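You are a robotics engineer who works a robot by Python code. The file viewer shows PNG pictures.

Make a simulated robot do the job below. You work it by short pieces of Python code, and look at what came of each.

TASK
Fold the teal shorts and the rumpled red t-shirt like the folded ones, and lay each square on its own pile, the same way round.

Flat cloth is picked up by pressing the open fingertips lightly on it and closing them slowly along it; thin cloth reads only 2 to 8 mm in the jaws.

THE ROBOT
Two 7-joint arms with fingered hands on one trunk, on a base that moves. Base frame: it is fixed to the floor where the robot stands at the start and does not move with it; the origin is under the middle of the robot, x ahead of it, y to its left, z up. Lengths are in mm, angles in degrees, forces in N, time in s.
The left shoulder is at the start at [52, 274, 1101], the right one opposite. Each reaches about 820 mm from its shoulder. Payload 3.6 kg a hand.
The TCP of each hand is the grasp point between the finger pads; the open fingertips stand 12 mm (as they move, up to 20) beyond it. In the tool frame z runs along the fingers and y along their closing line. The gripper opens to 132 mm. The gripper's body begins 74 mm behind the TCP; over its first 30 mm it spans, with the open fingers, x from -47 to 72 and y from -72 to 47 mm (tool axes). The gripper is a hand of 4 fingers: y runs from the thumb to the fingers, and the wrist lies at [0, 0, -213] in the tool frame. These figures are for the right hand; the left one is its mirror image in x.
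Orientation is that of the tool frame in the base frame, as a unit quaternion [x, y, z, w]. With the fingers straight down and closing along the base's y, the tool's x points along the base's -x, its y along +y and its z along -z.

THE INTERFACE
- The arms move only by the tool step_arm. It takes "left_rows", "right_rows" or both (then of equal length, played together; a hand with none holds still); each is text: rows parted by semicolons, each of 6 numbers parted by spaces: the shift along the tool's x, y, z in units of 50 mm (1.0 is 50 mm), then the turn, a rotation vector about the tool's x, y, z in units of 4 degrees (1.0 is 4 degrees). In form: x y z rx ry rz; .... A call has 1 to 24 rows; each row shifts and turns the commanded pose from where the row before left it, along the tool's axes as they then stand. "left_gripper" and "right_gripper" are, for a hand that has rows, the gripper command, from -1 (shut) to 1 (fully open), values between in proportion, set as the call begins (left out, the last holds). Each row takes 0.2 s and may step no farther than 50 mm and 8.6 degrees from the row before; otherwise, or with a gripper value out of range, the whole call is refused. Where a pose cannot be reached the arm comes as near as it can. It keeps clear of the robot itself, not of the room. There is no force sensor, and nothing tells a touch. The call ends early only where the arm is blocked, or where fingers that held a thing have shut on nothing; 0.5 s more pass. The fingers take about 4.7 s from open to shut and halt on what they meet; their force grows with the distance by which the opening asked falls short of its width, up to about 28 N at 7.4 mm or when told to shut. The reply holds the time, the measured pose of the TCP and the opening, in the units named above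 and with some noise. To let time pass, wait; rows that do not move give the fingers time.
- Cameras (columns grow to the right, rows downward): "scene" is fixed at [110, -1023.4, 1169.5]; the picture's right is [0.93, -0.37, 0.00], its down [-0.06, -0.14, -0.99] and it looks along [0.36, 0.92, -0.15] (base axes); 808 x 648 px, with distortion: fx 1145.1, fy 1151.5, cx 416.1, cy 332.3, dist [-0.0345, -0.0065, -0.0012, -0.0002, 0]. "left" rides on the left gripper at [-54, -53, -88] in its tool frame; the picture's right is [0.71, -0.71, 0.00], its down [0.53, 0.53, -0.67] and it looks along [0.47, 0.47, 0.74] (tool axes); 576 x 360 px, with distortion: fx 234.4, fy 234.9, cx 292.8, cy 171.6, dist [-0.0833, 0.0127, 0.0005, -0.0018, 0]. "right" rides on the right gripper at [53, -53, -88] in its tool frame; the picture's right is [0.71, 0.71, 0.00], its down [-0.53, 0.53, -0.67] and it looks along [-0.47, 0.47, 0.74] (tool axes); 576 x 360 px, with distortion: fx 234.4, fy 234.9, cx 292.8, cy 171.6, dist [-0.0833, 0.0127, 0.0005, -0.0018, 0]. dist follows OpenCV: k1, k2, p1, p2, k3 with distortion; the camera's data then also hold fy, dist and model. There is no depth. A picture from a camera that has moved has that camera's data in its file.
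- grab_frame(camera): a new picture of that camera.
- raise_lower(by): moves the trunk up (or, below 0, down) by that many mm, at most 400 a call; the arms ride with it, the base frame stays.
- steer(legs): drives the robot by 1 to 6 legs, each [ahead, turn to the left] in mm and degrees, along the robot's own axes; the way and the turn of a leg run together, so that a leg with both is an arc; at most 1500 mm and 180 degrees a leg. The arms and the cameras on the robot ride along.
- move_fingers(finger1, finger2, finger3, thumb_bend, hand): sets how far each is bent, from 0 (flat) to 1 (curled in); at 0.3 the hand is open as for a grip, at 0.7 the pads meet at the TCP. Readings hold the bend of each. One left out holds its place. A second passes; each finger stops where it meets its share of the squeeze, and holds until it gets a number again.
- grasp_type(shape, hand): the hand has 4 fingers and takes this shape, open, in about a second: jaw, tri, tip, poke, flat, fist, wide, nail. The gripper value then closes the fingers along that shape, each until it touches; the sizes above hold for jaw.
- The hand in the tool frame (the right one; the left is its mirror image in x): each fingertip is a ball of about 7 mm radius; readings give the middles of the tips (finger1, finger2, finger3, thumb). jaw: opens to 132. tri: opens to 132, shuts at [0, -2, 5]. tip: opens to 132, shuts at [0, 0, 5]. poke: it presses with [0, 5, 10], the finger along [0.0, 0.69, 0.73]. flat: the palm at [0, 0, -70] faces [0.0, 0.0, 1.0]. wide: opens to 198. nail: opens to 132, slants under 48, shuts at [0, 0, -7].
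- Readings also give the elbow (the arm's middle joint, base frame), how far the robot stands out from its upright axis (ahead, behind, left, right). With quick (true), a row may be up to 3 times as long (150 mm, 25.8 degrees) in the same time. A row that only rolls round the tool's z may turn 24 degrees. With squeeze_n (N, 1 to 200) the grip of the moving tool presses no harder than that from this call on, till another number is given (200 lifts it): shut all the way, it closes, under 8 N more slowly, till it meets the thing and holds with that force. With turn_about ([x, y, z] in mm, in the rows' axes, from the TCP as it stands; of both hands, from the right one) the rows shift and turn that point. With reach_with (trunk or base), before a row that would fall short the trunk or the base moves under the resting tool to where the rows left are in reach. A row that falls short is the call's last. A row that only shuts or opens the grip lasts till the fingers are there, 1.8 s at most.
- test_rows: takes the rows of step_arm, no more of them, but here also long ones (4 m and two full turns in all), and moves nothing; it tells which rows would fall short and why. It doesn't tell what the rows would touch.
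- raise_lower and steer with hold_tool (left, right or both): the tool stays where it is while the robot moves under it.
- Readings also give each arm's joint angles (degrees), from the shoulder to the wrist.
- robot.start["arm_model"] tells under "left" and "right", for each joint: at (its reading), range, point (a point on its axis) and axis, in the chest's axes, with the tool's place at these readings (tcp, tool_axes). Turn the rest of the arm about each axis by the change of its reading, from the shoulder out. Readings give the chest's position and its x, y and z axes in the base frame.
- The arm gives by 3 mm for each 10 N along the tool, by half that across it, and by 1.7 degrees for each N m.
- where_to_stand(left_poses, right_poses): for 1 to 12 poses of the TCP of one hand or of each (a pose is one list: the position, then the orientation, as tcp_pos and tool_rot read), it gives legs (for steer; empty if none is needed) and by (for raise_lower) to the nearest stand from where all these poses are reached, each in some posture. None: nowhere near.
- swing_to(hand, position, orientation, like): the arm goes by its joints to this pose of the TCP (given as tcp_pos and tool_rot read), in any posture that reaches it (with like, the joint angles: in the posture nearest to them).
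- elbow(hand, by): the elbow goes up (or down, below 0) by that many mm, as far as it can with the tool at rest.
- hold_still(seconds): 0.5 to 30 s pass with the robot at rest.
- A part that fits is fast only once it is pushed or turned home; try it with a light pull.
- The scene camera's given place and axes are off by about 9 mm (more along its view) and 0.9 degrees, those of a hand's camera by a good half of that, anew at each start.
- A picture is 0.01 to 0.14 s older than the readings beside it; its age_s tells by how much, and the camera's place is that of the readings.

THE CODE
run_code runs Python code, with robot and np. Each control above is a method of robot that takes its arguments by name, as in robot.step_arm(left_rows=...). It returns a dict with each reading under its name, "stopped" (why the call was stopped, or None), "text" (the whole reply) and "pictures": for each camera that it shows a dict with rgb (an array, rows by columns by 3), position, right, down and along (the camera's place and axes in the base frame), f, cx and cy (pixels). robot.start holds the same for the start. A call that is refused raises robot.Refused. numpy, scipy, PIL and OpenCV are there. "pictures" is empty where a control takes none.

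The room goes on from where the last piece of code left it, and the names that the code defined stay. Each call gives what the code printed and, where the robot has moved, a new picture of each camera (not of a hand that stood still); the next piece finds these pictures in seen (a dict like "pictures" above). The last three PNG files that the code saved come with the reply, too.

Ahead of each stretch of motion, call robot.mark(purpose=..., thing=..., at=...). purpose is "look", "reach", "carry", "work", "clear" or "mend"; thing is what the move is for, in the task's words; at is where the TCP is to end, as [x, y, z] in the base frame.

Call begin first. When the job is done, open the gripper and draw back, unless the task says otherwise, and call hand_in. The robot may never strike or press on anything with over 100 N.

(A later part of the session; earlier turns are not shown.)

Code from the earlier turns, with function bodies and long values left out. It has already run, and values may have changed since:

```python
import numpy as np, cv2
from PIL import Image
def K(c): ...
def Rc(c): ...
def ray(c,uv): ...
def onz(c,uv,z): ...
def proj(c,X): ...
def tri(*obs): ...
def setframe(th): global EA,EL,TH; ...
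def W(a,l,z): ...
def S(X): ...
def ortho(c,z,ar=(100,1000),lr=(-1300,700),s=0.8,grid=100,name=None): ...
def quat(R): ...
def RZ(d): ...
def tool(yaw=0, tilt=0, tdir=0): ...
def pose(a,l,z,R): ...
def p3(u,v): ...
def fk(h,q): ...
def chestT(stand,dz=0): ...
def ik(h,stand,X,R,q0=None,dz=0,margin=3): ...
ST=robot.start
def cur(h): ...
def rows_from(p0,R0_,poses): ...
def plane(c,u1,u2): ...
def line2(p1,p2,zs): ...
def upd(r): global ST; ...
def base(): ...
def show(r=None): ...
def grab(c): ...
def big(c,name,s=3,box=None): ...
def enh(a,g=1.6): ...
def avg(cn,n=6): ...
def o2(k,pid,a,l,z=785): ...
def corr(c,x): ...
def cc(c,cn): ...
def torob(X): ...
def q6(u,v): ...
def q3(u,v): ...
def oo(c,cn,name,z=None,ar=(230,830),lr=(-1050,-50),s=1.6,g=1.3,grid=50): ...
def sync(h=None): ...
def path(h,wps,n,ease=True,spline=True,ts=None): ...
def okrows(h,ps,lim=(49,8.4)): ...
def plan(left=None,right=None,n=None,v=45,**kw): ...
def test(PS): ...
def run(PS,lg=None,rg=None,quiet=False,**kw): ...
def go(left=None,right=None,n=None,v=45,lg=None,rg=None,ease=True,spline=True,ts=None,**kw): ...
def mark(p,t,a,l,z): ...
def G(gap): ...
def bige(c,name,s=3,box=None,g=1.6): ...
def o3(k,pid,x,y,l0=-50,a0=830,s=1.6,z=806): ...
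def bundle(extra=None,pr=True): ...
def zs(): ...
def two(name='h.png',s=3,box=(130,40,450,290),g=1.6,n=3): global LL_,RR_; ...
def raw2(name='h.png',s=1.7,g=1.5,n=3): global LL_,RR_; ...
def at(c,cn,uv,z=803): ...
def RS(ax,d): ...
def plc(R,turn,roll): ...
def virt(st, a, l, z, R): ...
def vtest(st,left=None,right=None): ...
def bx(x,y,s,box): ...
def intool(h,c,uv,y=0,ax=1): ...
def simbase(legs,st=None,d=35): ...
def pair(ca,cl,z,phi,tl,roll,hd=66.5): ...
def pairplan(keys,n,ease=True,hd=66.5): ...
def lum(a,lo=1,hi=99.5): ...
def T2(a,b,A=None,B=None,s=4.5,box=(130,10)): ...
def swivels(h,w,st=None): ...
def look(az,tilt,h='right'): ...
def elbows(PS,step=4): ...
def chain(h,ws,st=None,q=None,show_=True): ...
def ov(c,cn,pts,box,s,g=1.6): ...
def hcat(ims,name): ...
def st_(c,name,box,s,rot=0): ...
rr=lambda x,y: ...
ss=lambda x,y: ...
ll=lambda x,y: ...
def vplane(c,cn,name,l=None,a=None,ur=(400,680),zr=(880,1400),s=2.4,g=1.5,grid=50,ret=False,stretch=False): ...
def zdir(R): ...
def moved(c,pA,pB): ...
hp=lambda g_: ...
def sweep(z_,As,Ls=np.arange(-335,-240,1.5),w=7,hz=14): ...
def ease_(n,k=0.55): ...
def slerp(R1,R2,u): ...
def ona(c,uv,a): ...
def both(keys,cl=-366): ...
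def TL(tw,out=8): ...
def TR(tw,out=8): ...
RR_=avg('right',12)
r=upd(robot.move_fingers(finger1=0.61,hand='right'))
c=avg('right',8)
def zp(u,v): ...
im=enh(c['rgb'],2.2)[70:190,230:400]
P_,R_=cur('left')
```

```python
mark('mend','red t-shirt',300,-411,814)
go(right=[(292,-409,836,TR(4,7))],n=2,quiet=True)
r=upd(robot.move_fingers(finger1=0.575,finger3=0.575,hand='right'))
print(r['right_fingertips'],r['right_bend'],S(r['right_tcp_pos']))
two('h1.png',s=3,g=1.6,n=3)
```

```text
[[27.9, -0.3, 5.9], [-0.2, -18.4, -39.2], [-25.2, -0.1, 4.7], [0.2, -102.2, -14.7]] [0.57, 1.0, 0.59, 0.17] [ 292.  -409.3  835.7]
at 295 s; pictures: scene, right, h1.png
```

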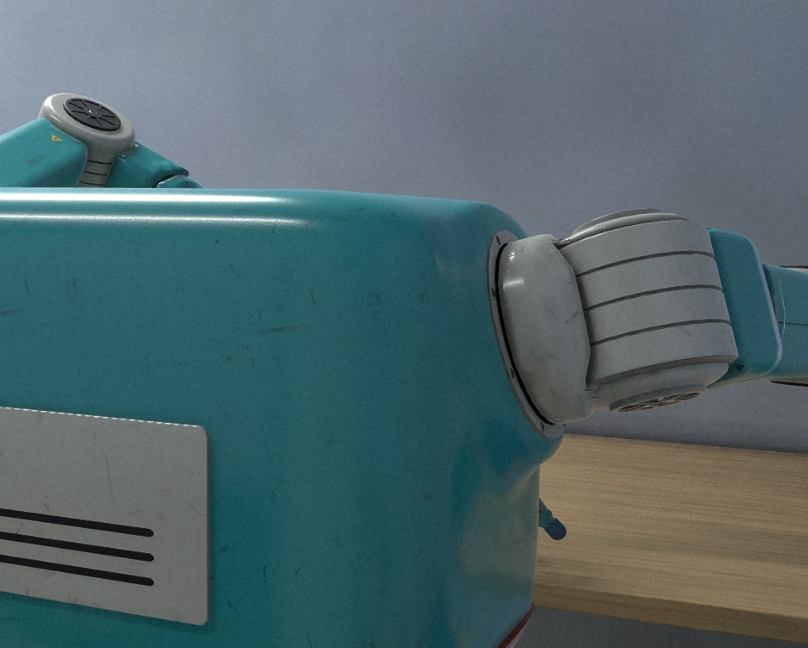

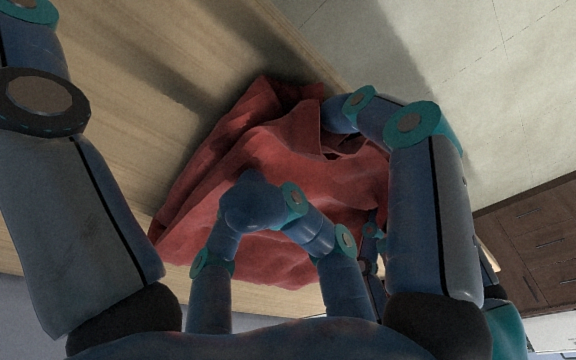

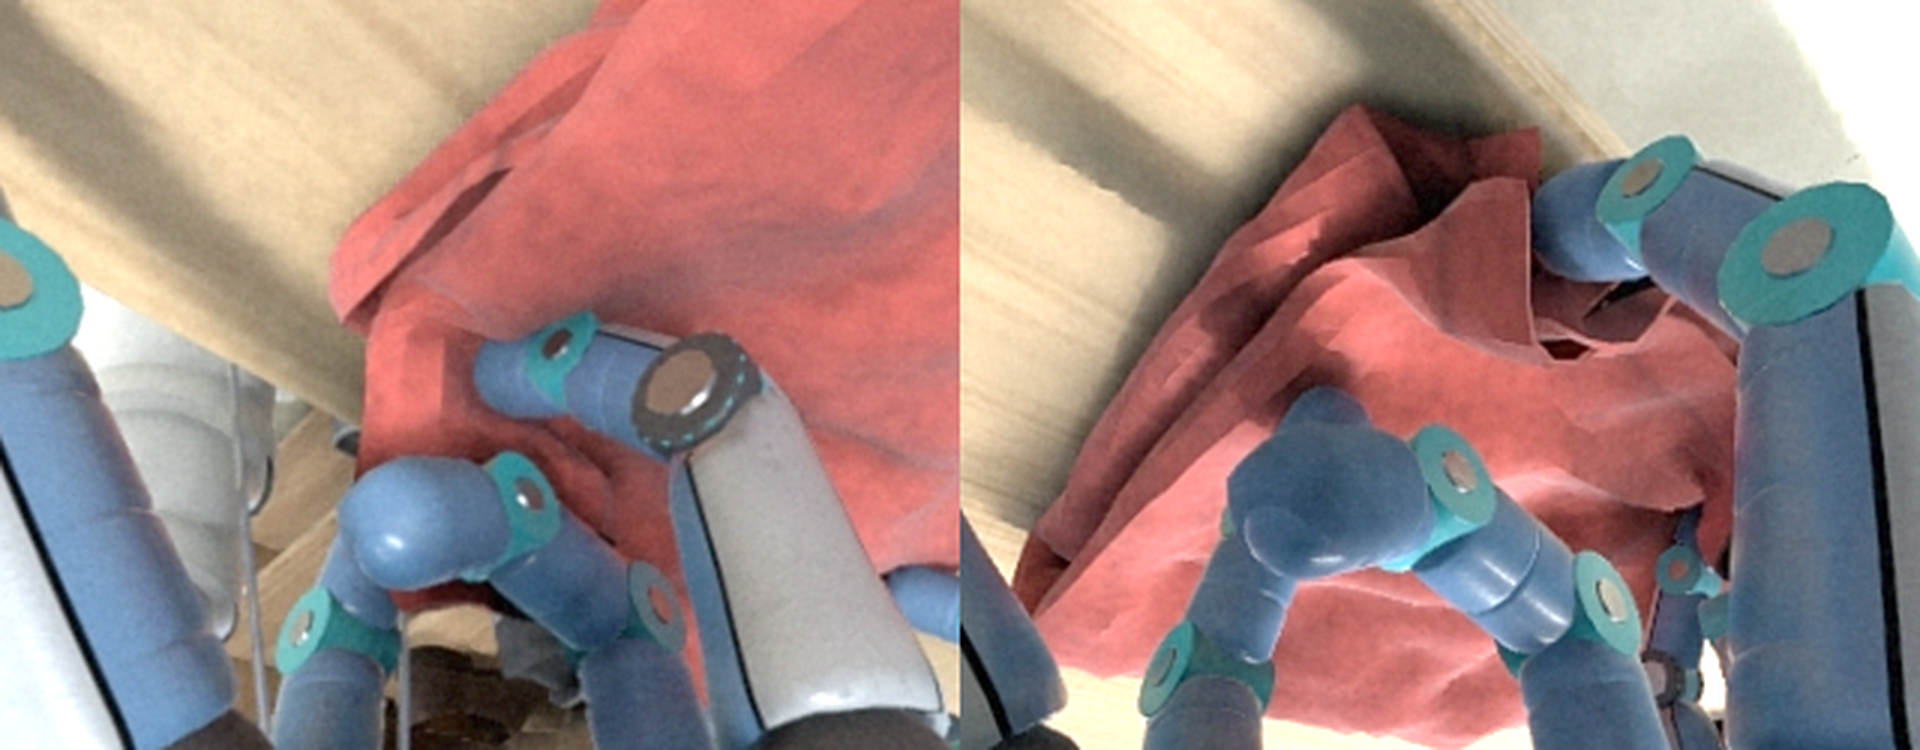

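```python
c=RR_
for nm,uv in dict(collar=zp(1537,128),shoulder=zp(1360,105),edge1=zp(1430,0),edge2=zp(1590,155),hemcorner=zp(1525,180),hem2=zp(1535,345)).items():
    print(nm,[at(c,'right',uv,z).round().tolist() for z in (801,805,812,820,830)])
```

```text
collar [[267.0, -414.0, 801.0], [266.0, -416.0, 805.0], [265.0, -419.0, 812.0], [262.0, -423.0, 820.0], [260.0, -428.0, 830.0]]
shoulder [[285.0, -437.0, 801.0], [283.0, -438.0, 805.0], [280.0, -440.0, 812.0], [277.0, -442.0, 820.0], [272.0, -445.0, 830.0]]
edge1 [[265.0, -440.0, 801.0], [264.0, -441.0, 805.0], [263.0, -443.0, 812.0], [261.0, -445.0, 820.0], [258.0, -448.0, 830.0]]
edge2 [[264.0, -403.0, 801.0], [263.0, -406.0, 805.0], [262.0, -410.0, 812.0], [260.0, -415.0, 820.0], [258.0, -421.0, 830.0]]
hemcorner [[275.0, -407.0, 801.0], [274.0, -410.0, 805.0], [272.0, -414.0, 812.0], [269.0, -418.0, 820.0], [266.0, -424.0, 830.0]]
hem2 [[300.0, -374.0, 801.0], [298.0, -378.0, 805.0], [294.0, -384.0, 812.0], [289.0, -391.0, 820.0], [284.0, -400.0, 830.0]]
at 295 s; pictures: none, as the robot has not moved
```

```python
mark('reach','red t-shirt',300,-412,814)
go(right=[(299.5,-412,814,TR(4,7))],n=3,quiet=True)
r=ST;print(r['right_fingertips'],r['right_bend'],S(r['right_tcp_pos']))
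two('h1.png',s=3,g=1.6,n=2)
r=upd(robot.move_fingers(finger1=0.66,finger3=0.66,hand='right'))
print(r['right_fingertips'],r['right_bend'],S(r['right_tcp_pos']))
two('h2.png',s=3,g=1.6,n=2)
```

```text
[[28.2, -0.7, 4.6], [-0.2, -18.4, -39.2], [-25.7, 0.0, 4.1], [0.2, -102.2, -14.7]] [0.57, 1.0, 0.59, 0.17] [ 299.2 -410.7  817.6]
[[15.5, 0.3, 5.9], [-0.2, -18.4, -39.2], [-17.9, -0.6, 6.0], [0.2, -102.2, -14.7]] [0.64, 1.0, 0.63, 0.17] [ 301.6 -411.   819.1]
at 298 s; pictures: scene, right, h1.png, h2.png
```

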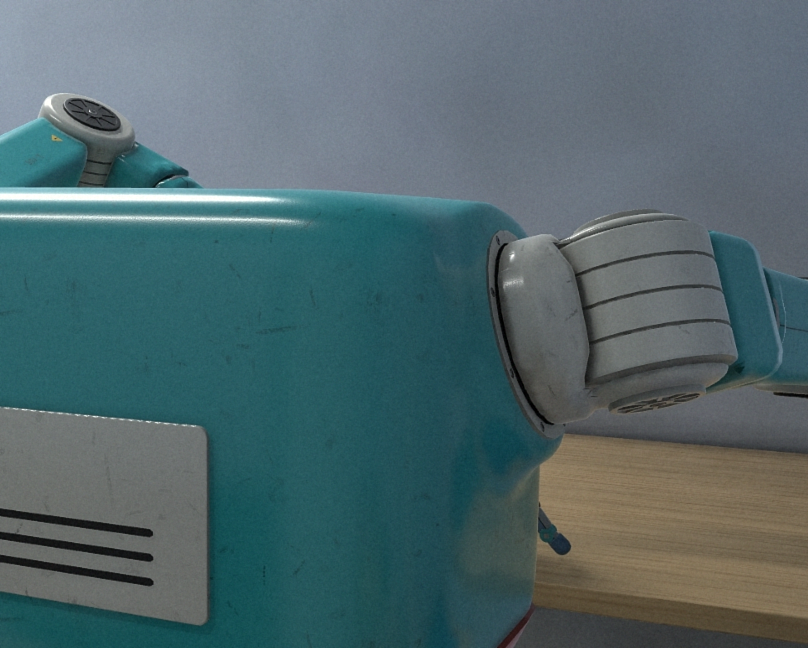

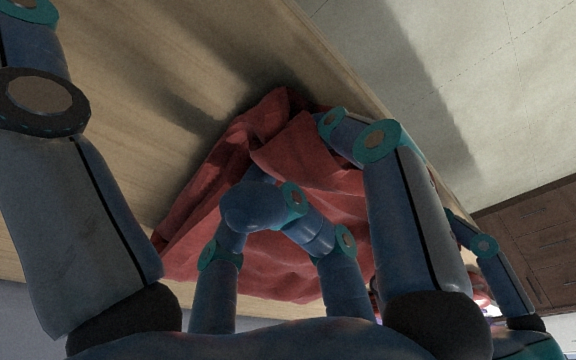

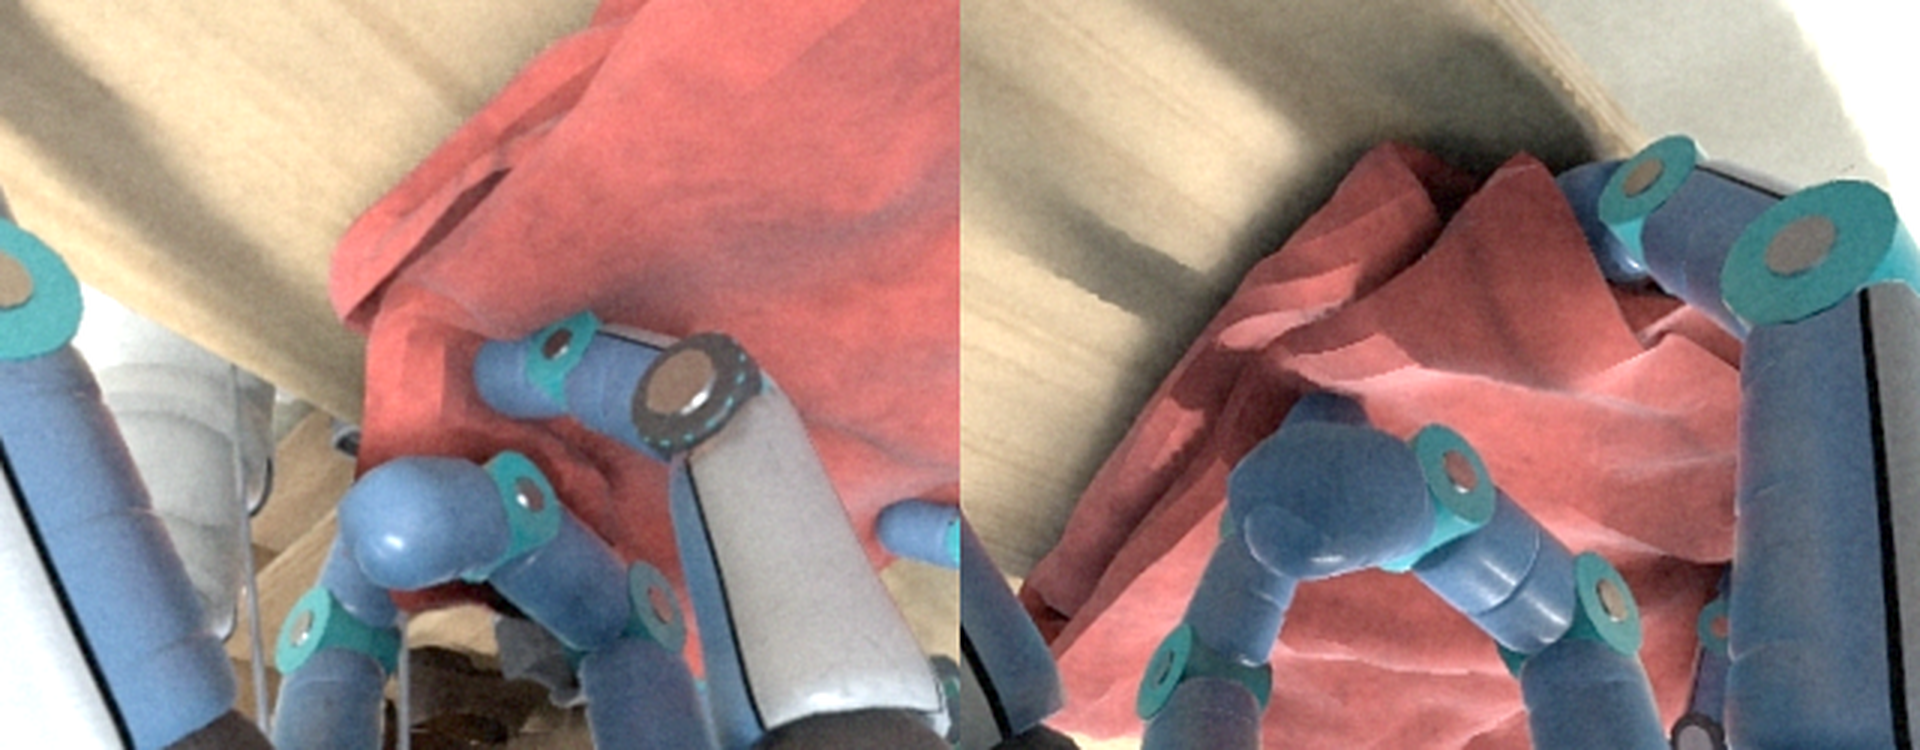

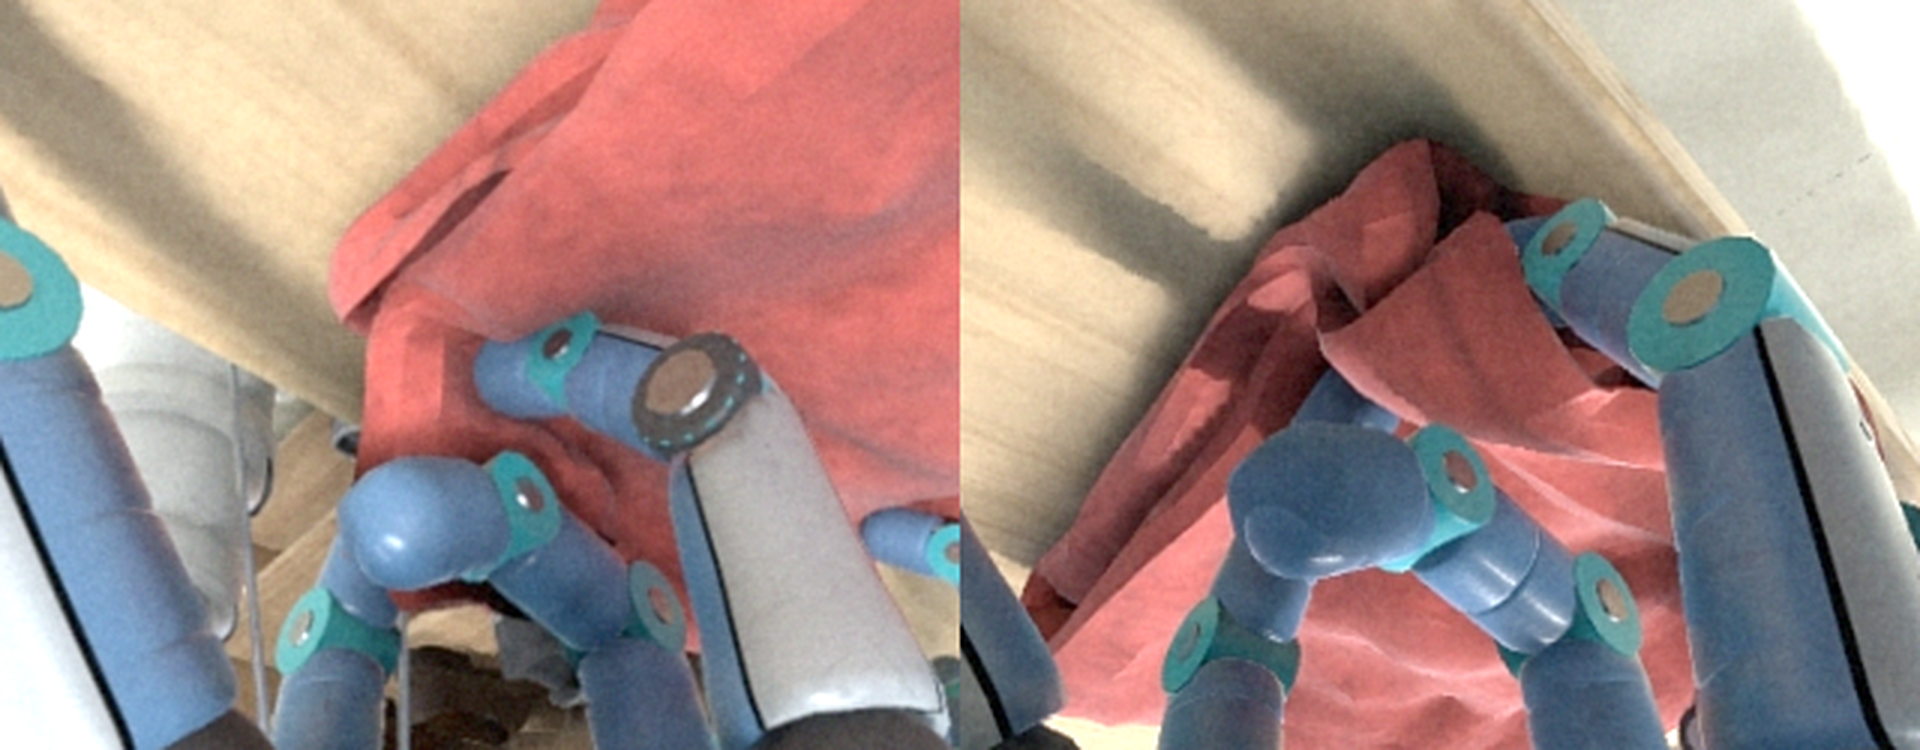

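```python
r=upd(robot.move_fingers(finger1=0.8,finger3=0.8,hand='right'))
print(r['right_fingertips'],r['right_bend'],S(r['right_tcp_pos']))
two('h2.png',s=3,g=1.6,n=3)
```

```text
[[6.3, 0.6, 1.2], [-0.2, -18.4, -39.2], [-12.1, -0.8, 3.9], [0.2, -102.2, -14.7]] [0.72, 1.0, 0.68, 0.17] [ 300.9 -411.4  817.3]
at 299 s; pictures: scene, h2.png
```

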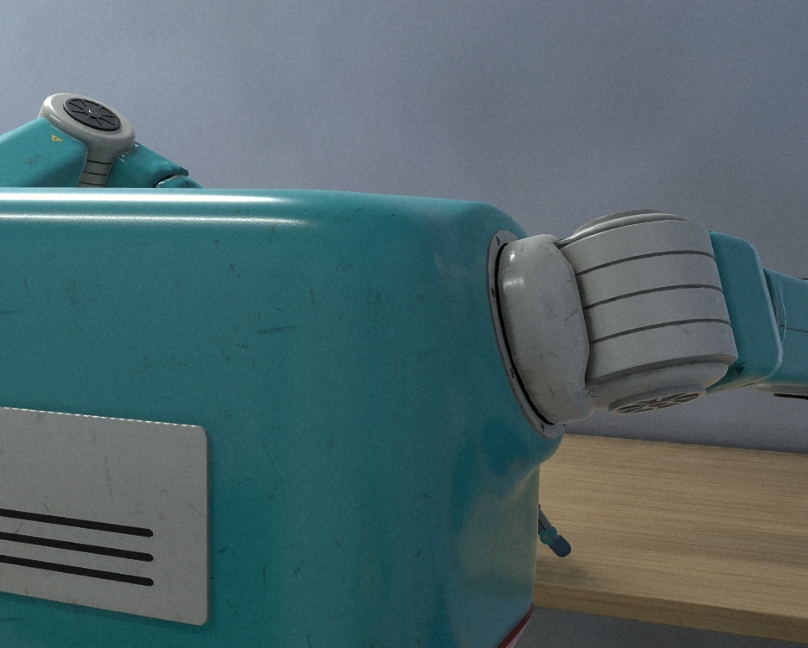

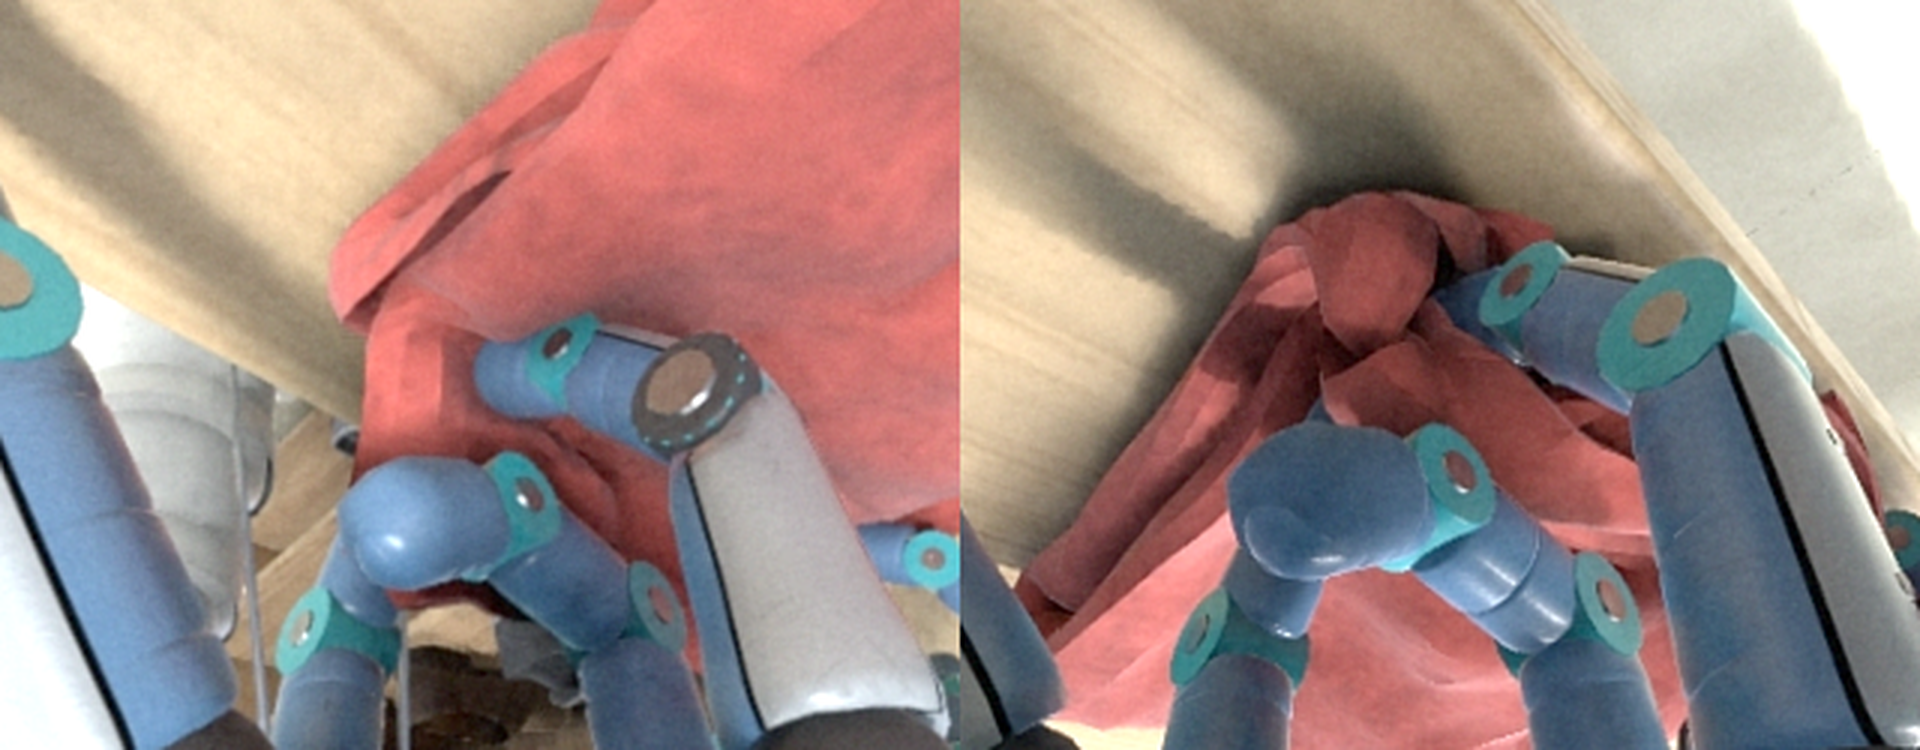

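```python
mark('carry','red t-shirt',304,-355,860)
go(left=[(302,-299,860,TL(4,7))],right=[(306,-411,860,TR(4,7))],n=4)
raw2('h.png',s=1.7,g=1.6,n=3)
two('h2.png',s=3,g=1.8,n=3)
```

```text
t 300.6 stopped None base [ -89.  -365.1    0.7] chest [220.2, -306.4, 1074.1]
left [ 302.1 -299.5  860.6] z [0.07, -0.12, -0.99] y [-1.0, -0.0, -0.07] gap 85.7 bend [0.0, 0.66, 1.0, 0.73] q [110.5, 41.9, -103.0, 114.8, -82.0, 54.3, 89.4] elb [ 244.2  -19.4 1206.1]
right [ 306.5 -410.5  859.7] z [0.07, 0.12, -0.99] y [-0.01, 0.99, 0.12] gap 88.2 bend [0.72, 1.0, 0.68, 0.17] q [81.1, 36.0, -68.3, 111.7, 80.9, -86.5, 1.4] elb [ 270.8 -724.9 1057.8]
left cmd [ 302. -299.  860.] tips [[-100.2, -0.7, -13.3], [0.4, 12.8, 5.5], [-17.2, 0.6, -39.3], [-0.2, -1.7, 3.0]]
right cmd [ 306. -411.  860.] tips [[6.3, 0.6, 1.2], [-0.2, -18.4, -39.2], [-12.0, -0.7, 4.0], [0.2, -102.2, -14.7]]
at 301 s; pictures: scene, right, left, h.png, h2.png
```

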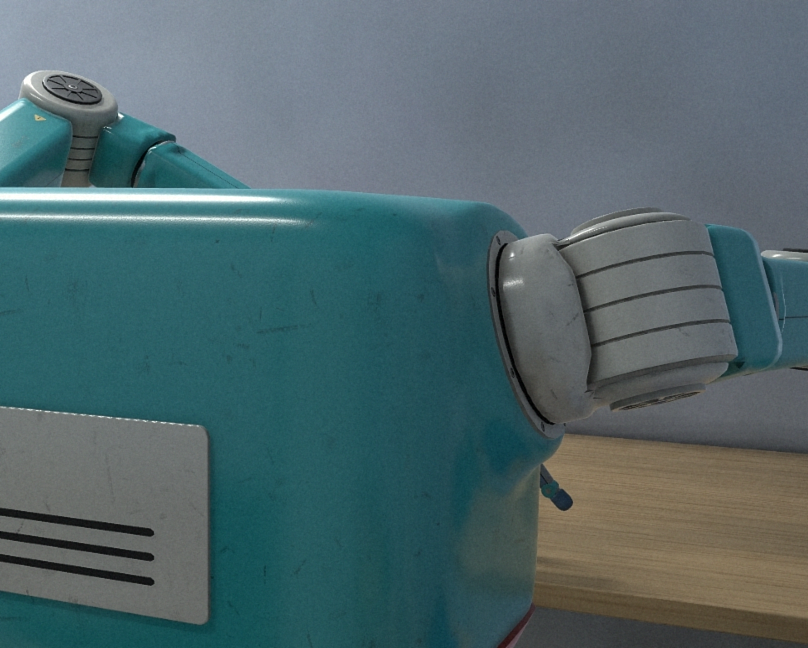

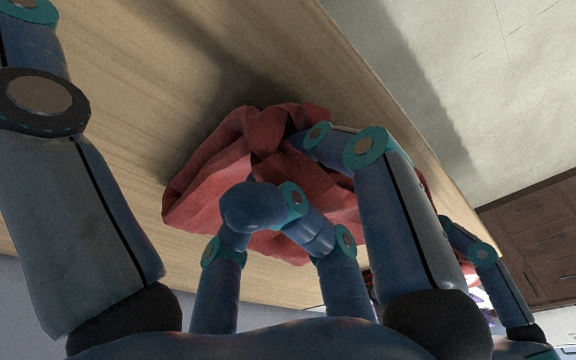

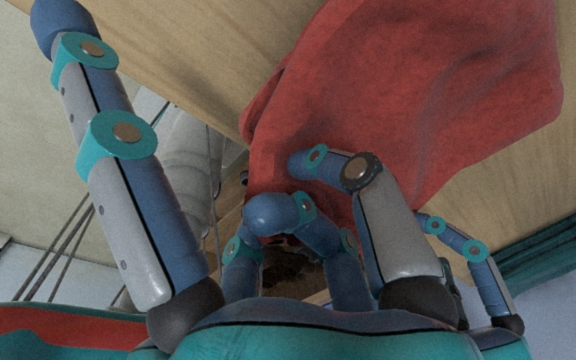

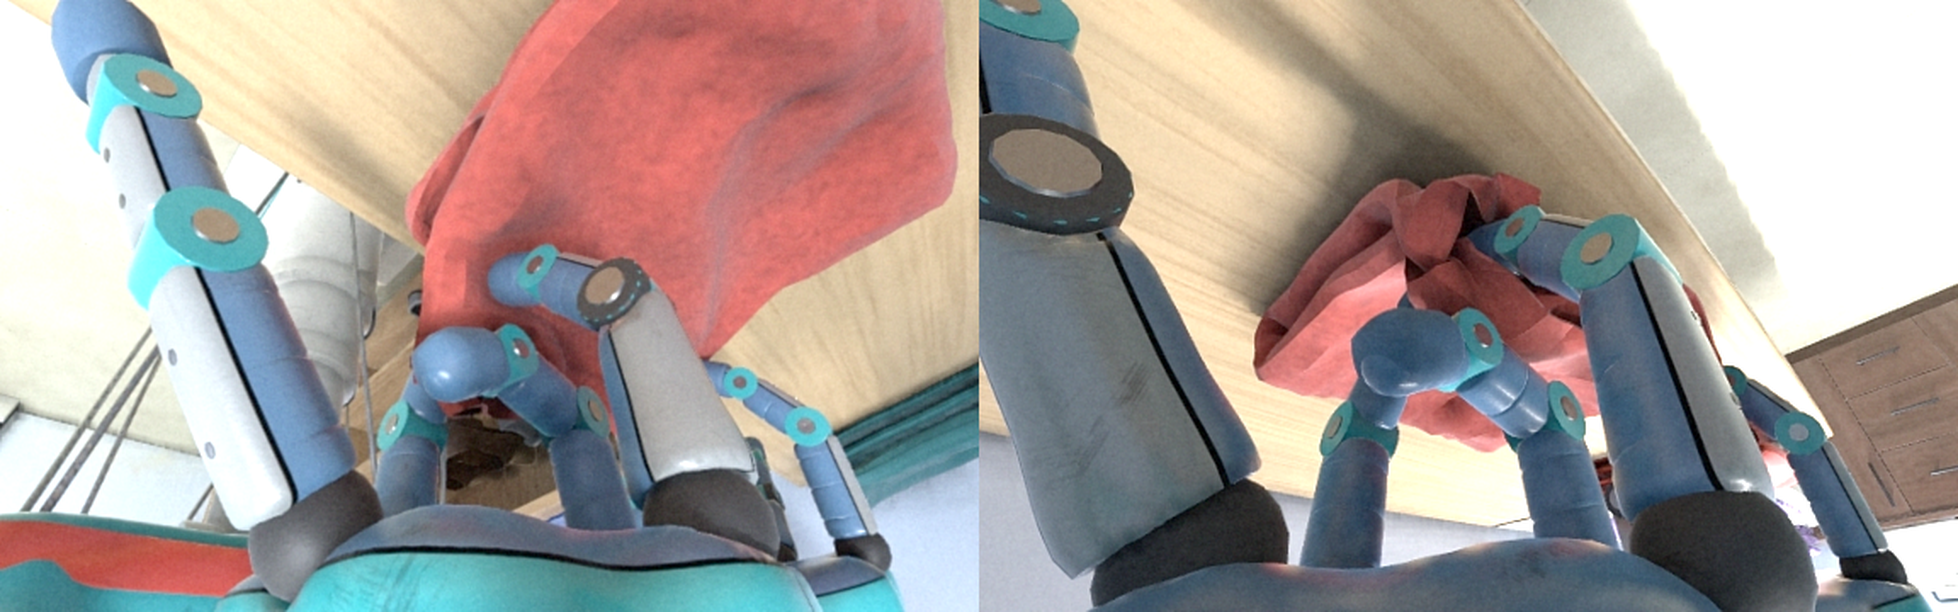

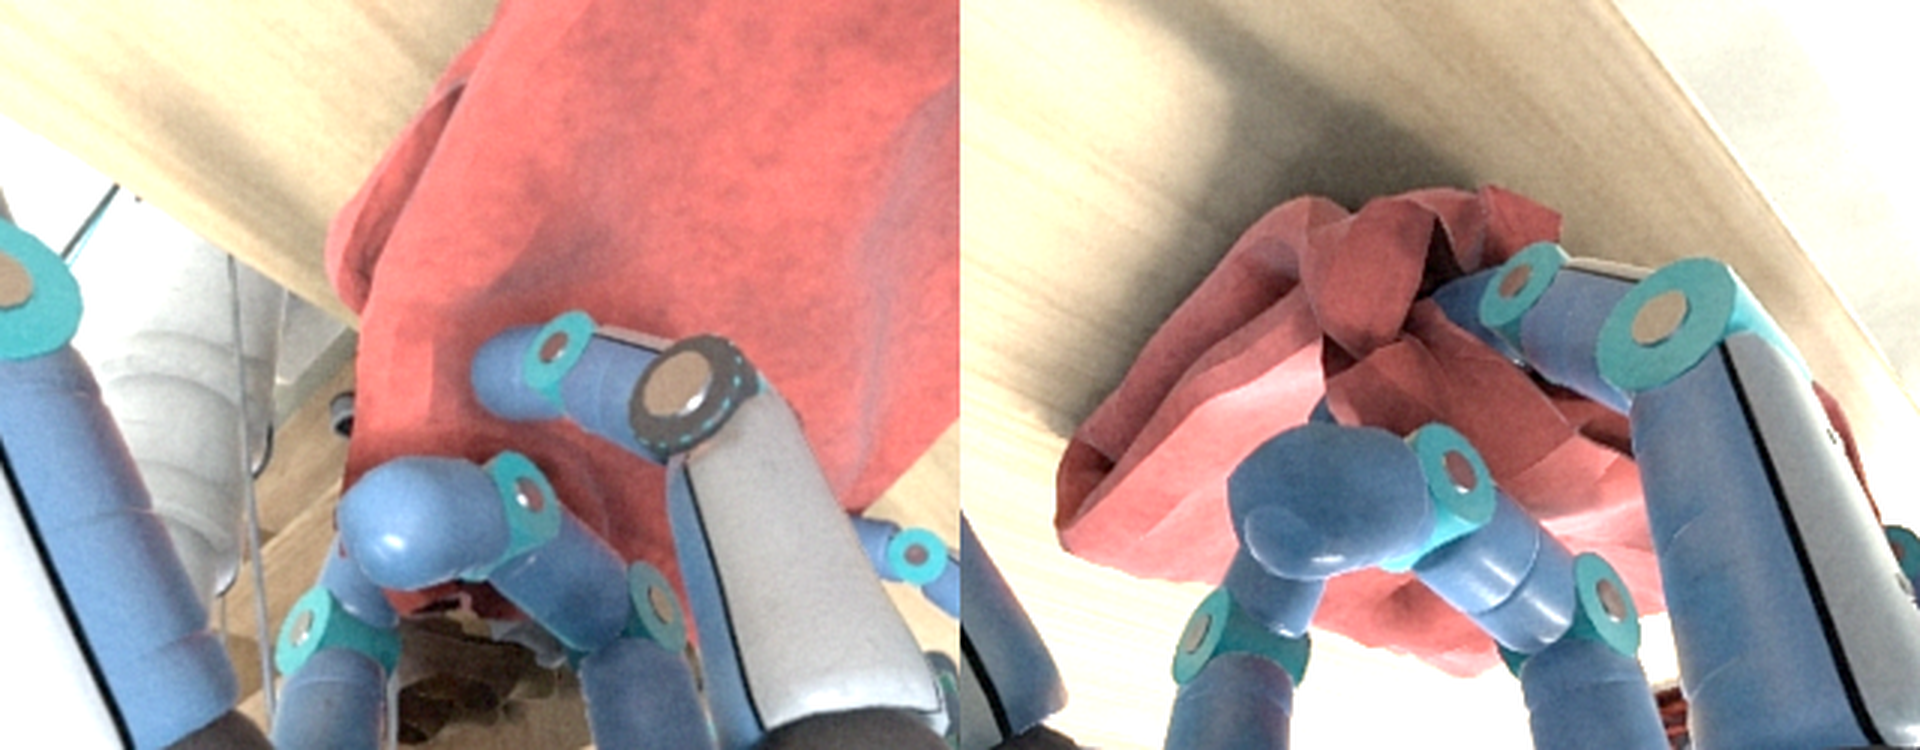

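```python
for legs in ([[150,25]],[[145,27]],[[140,28]],[[135,30]],[[150,28]]):
    print(legs,simbase(legs))
qL=chain('left',[(310,-299,960,TL(4,7)),(320,-299,1065,TL(4,7))])
qR=chain('right',[(314,-411,960,TR(4,9)),(324,-411,1065,TR(4,12))])
st=(61,-346,26)
print('lay')
def seq(h,ws,q):
    return chain(h,ws,st=st,q=q)
seq('left',[(400,-80,1070,RZ(18)@TL(4,7)),(350,20,1070,RZ(8)@TL(4,7)),(315,74,1060,TL(4,7)),(330,74,1010,TL(2,7)),(400,74,950,TL(-4,7)),(460,74,905,TL(-10,7)),(488,74,878,TL(-14,7))],qL)
seq('right',[(435,-187,1070,RZ(18)@TR(4,15)),(365,-91,1070,RZ(8)@TR(4,20)),(315,-38,1060,TR(4,25)),(330,-38,1010,TR(2,25)),(400,-38,950,TR(-4,22)),(460,-38,905,TR(-10,18)),(488,-38,878,TR(-14,15))],qR)
print(robot.start['arm_model']['right'])
```

```text
[[150, 25]] ((59, -346, np.float64(25.7)), 'rack', 33, 'shelf', 29)
[[145, 27]] ((54, -346, np.float64(27.7)), 'rack', 28, 'shelf', 34)
[[140, 28]] ((49, -346, np.float64(28.7)), 'rack', 25, 'shelf', 39)
[[135, 30]] ((44, -346, np.float64(30.7)), 'rack', 21, 'shelf', 42)
[[150, 28]] ((59, -344, np.float64(28.7)), 'rack', 28, 'shelf', 29)
   l [ 310 -299  960] err 0 [118.  47. -95. 112. -68.  64.  82.] elb [ 224.   -3. 1248.] wr [ 295. -273. 1171.]
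   l [ 320 -299 1065] err 0 [125.  49. -89. 101. -57.  77.  74.] elb [ 201.   -3. 1283.] wr [ 305. -273. 1276.]
   r [ 314 -411  960] err 0 [ 89.  40. -60. 110.  93. -92.  -1.] elb [ 272. -726. 1110.] wr [ 299. -444. 1170.]
   r [ 324 -411 1065] err 0 [ 98.  41. -52. 101. 103. -98.  -5.] elb [ 266. -720. 1163.] wr [ 309. -455. 1273.]
lay
   l [ 400  -80 1070] err 0 [123.  53. -87. 101. -57.  80.  62.] elb [ 156.  125. 1275.] wr [ 378.  -60. 1281.]
   l [ 350   20 1070] err 0 [118.  71. -86. 107. -57.  85.  42.] elb [  80.  183. 1252.] wr [ 332.   44. 1281.]
   l [ 315   74 1060] err 0 [114.  80. -86. 109. -58.  88.  26.] elb [  32.  204. 1235.] wr [ 300.  100. 1271.]
   l [ 330   74 1010] err 0 [110.  77. -89. 109. -61.  83.  26.] elb [  53.  206. 1221.] wr [ 323.  100. 1221.]
   l [400  74 950] err 0 [104.  60. -92.  91. -63.  83.  22.] elb [ 140.  184. 1193.] wr [ 415.  100. 1161.]
   l [460  74 905] err 0 [100.  44. -94.  66. -62.  88.  13.] elb [ 213.  139. 1154.] wr [ 497.  100. 1113.]
   l [488  74 878] err 0 [ 97.  32. -95.  46. -62.  94.   5.] elb [ 252.   97. 1122.] wr [ 539.  100. 1083.]
   r [ 435 -187 1070] err 0 [100.  38. -52. 101. 101. -96.   6.] elb [ 528. -498. 1169.] wr [ 438. -244. 1275.]
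   r [ 365  -91 1070] err 0 [107.  22. -57.  92.  94. -89.  23.] elb [ 488. -411. 1184.] wr [ 361. -165. 1270.]
   r [ 315  -38 1060] err 0 [111.  13. -59.  88.  87. -84.  36.] elb [ 453. -366. 1187.] wr [ 302. -128. 1253.]
   r [ 330  -38 1010] err 0 [105.  13. -63.  91.  84. -80.  36.] elb [ 470. -373. 1154.] wr [ 323. -128. 1203.]
   r [400 -38 950] err 0 [ 96.  16. -65.  83.  86. -76.  23.] elb [ 492. -394. 1106.] wr [ 414. -118. 1147.]
   r [460 -38 905] err 0 [ 91.  14. -65.  66.  92. -77.   6.] elb [ 490. -392. 1077.] wr [ 495. -104. 1104.]
   r [488 -38 878] err 0 [ 90.  10. -64.  51.  95. -80.  -5.] elb [ 478. -376. 1065.] wr [ 538.  -93. 1078.]
{'at': [106.88, 56.45, -67.84, 108.8, 115.37, -98.32, -11.79], 'range': [[-66.0, 170.0], [-23.0, 147.0], [-147.0, 147.0], [2.0, 144.0], [-164.0, 164.0], [-115.0, 115.0], [-172.0, 172.0]], 'point': [[18.9, -214.6, 1.5], [38.1, -275.0, 26.3], [107.4, -325.3, 63.9], [282.3, -418.3, 160.5], [324.3, -335.8, 188.2], [361.2, -145.8, 217.7], [364.5, -146.1, 162.8]], 'axis': [[-0.0003, -0.9553, 0.2955], [0.2913, -0.2828, -0.9139], [0.7405, -0.5382, 0.4025], [-0.4982, -0.0376, 0.8662], [0.1883, 0.9705, 0.1505], [0.9782, -0.199, 0.0593], [0.0594, -0.0058, -0.9982]], 'slides': [False, False, False, False, False, False, False], 'tcp': [373.8, -147.0, 5.2], 'tool_axes': [[-0.9982, -0.0054, -0.0593], [-0.0051, 1.0, -0.0061], [0.0594, -0.0058, -0.9982]]}
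at 301 s; pictures: none, as the robot has not moved
```

```python
st=(59,-344,28.7)
print(vtest(st,left=[(400,-80,1070,RZ(18)@TL(4,7)),(350,20,1070,RZ(8)@TL(4,7)),(315,74,1060,TL(4,7)),(330,74,1010,TL(2,7)),(400,74,950,TL(-4,7)),(460,74,905,TL(-10,7)),(488,74,878,TL(-14,7))],
 right=[(435,-187,1070,RZ(18)@TR(4,15)),(365,-91,1070,RZ(8)@TR(4,20)),(315,-38,1060,TR(4,22)),(330,-38,1010,TR(2,22)),(400,-38,950,TR(-4,20)),(460,-38,905,TR(-10,17)),(488,-38,878,TR(-14,15))]))
PS=plan(left=[(312,-299,940,TL(4,7)),(325,-299,1060,TL(2,7))],right=[(315,-411,940,TR(4,9)),(325,-411,1060,TR(2,12))],v=28)
r=test(PS)
if 'every row' in r['text']:
    mark('carry','red t-shirt',325,-355,1060)
    run(PS)
    raw2('h.png',s=1.7,g=1.6,n=3)
```

```text
every row is in reach
10 every row is in reach
left fingertips at the last pose, as now bent (base frame): [[367.0, 104.0, 1061.0], [432.0, 26.0, 1053.0], [424.0, 49.0, 1096.0], [442.0, 37.0, 1058.0]]
right fingertips at the last pose, as now bent (base frame): [[518.0, -45.0, 1058.0], [540.0, -59.0, 1094.0], [530.0, -31.0, 1056.0], [598.0, -111.0, 1053.0]]
t 303.7 stopped None base [ -89.  -365.1    0.7] chest [220.5, -306.7, 1074.9]
left [ 325.3 -299.2 1060. ] z [0.04, -0.12, -0.99] y [-1.0, -0.0, -0.04] gap 85.7 bend [0.0, 0.66, 1.0, 0.73] q [124.4, 48.4, -90.0, 99.0, -55.3, 77.8, 71.1] elb [ 200.8   -9.1 1281.9]
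right [ 325.9 -410.8 1059.4] z [0.03, 0.21, -0.98] y [-0.01, 0.98, 0.21] gap 88.2 bend [0.72, 1.0, 0.68, 0.17] q [97.7, 40.0, -52.6, 99.3, 103.6, -98.4, -5.3] elb [ 266.3 -718.6 1161.9]
left cmd [ 325. -299. 1060.] tips [[-100.2, -0.7, -13.3], [0.4, 12.8, 5.5], [-17.2, 0.6, -39.3], [-0.2, -1.7, 3.0]]
right cmd [ 325. -411. 1060.] tips [[6.3, 0.6, 1.2], [-0.2, -18.4, -39.2], [-12.0, -0.7, 4.0], [0.2, -102.2, -14.7]]
at 304 s; pictures: scene, right, left, h.png
```

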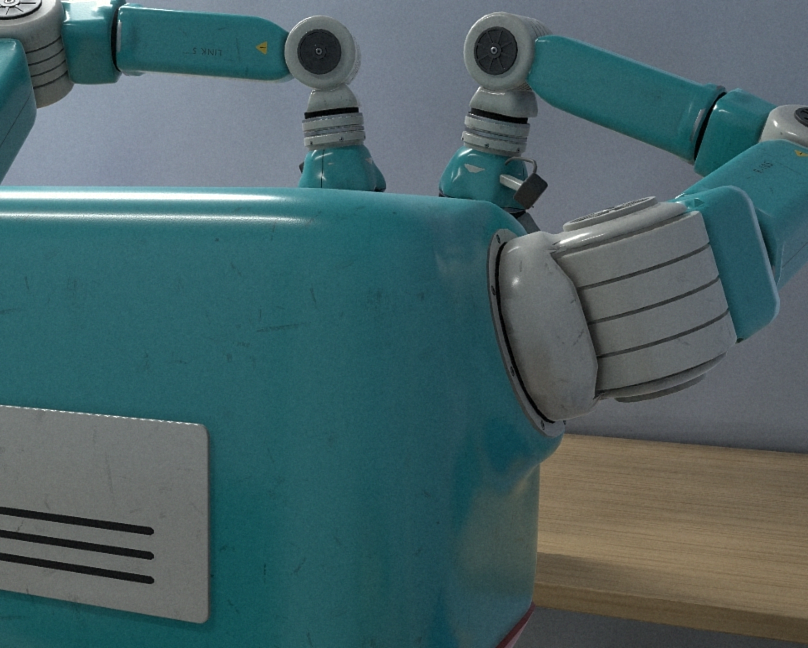

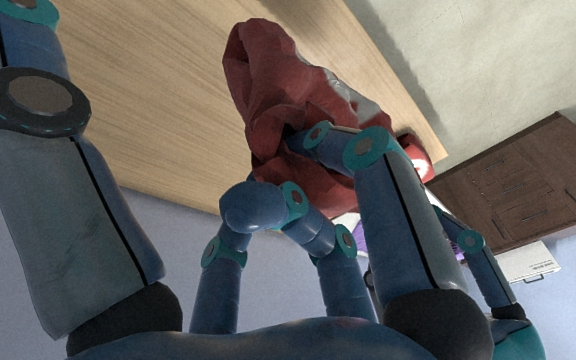

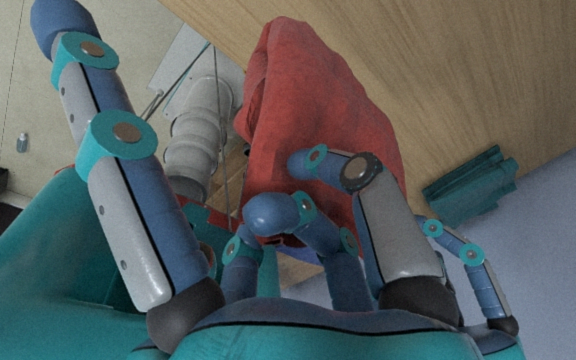

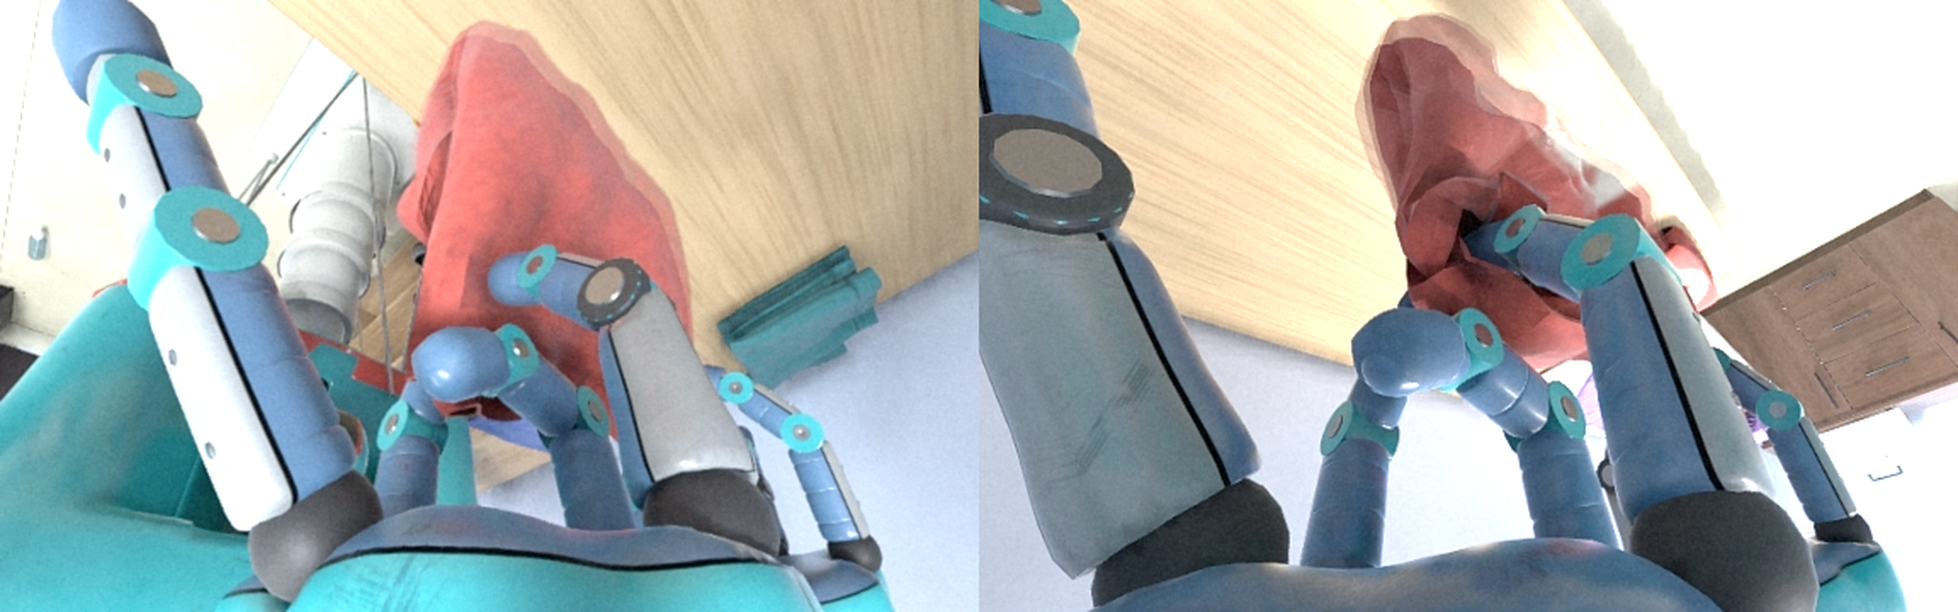

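```python
mark('carry','red t-shirt',422,-138,1060)
r=upd(robot.steer(legs=[[150,28]]))
print(r['text'][:300]);sync();show()
raw2('h.png',s=1.7,g=1.4,n=2)
```

```text
clock: 306.8
left_tcp_pos: [331.1, 232.7, 1060.0]
left_tool_rot: [0.991, -0.121, 0.061, -0.011]
left_finger_gap: 85.7
left_shape: fingers
left_bend: [0.0, 0.66, 1.0, 0.73]
left_fingertips: [[-100.2, -0.7, -13.3], [0.4, 12.8, 5.5], [-17.2, 0.6, -39.3], [-0.2, -1.7, 3.0]]
left_joint angles: [124.3, 48
t 306.8 stopped None base [  69.5 -349.3   29.9] chest [304.1, -173.8, 1074.9]
left [ 395.7  -84.8 1060. ] z [0.09, -0.09, -0.99] y [-0.87, -0.48, -0.04] gap 85.7 bend [0.0, 0.66, 1.0, 0.73] q [124.3, 48.5, -90.0, 98.9, -55.4, 77.8, 71.0] elb [ 145.9  109.1 1281.8]
right [ 449.  -183.2 1059.2] z [-0.07, 0.2, -0.98] y [-0.48, 0.85, 0.21] gap 88.2 bend [0.72, 1.0, 0.68, 0.17] q [97.7, 39.9, -52.6, 99.5, 103.6, -98.4, -5.1] elb [ 546.2 -480.9 1161.9]
at 307 s; pictures: scene, right, left, h.png
```

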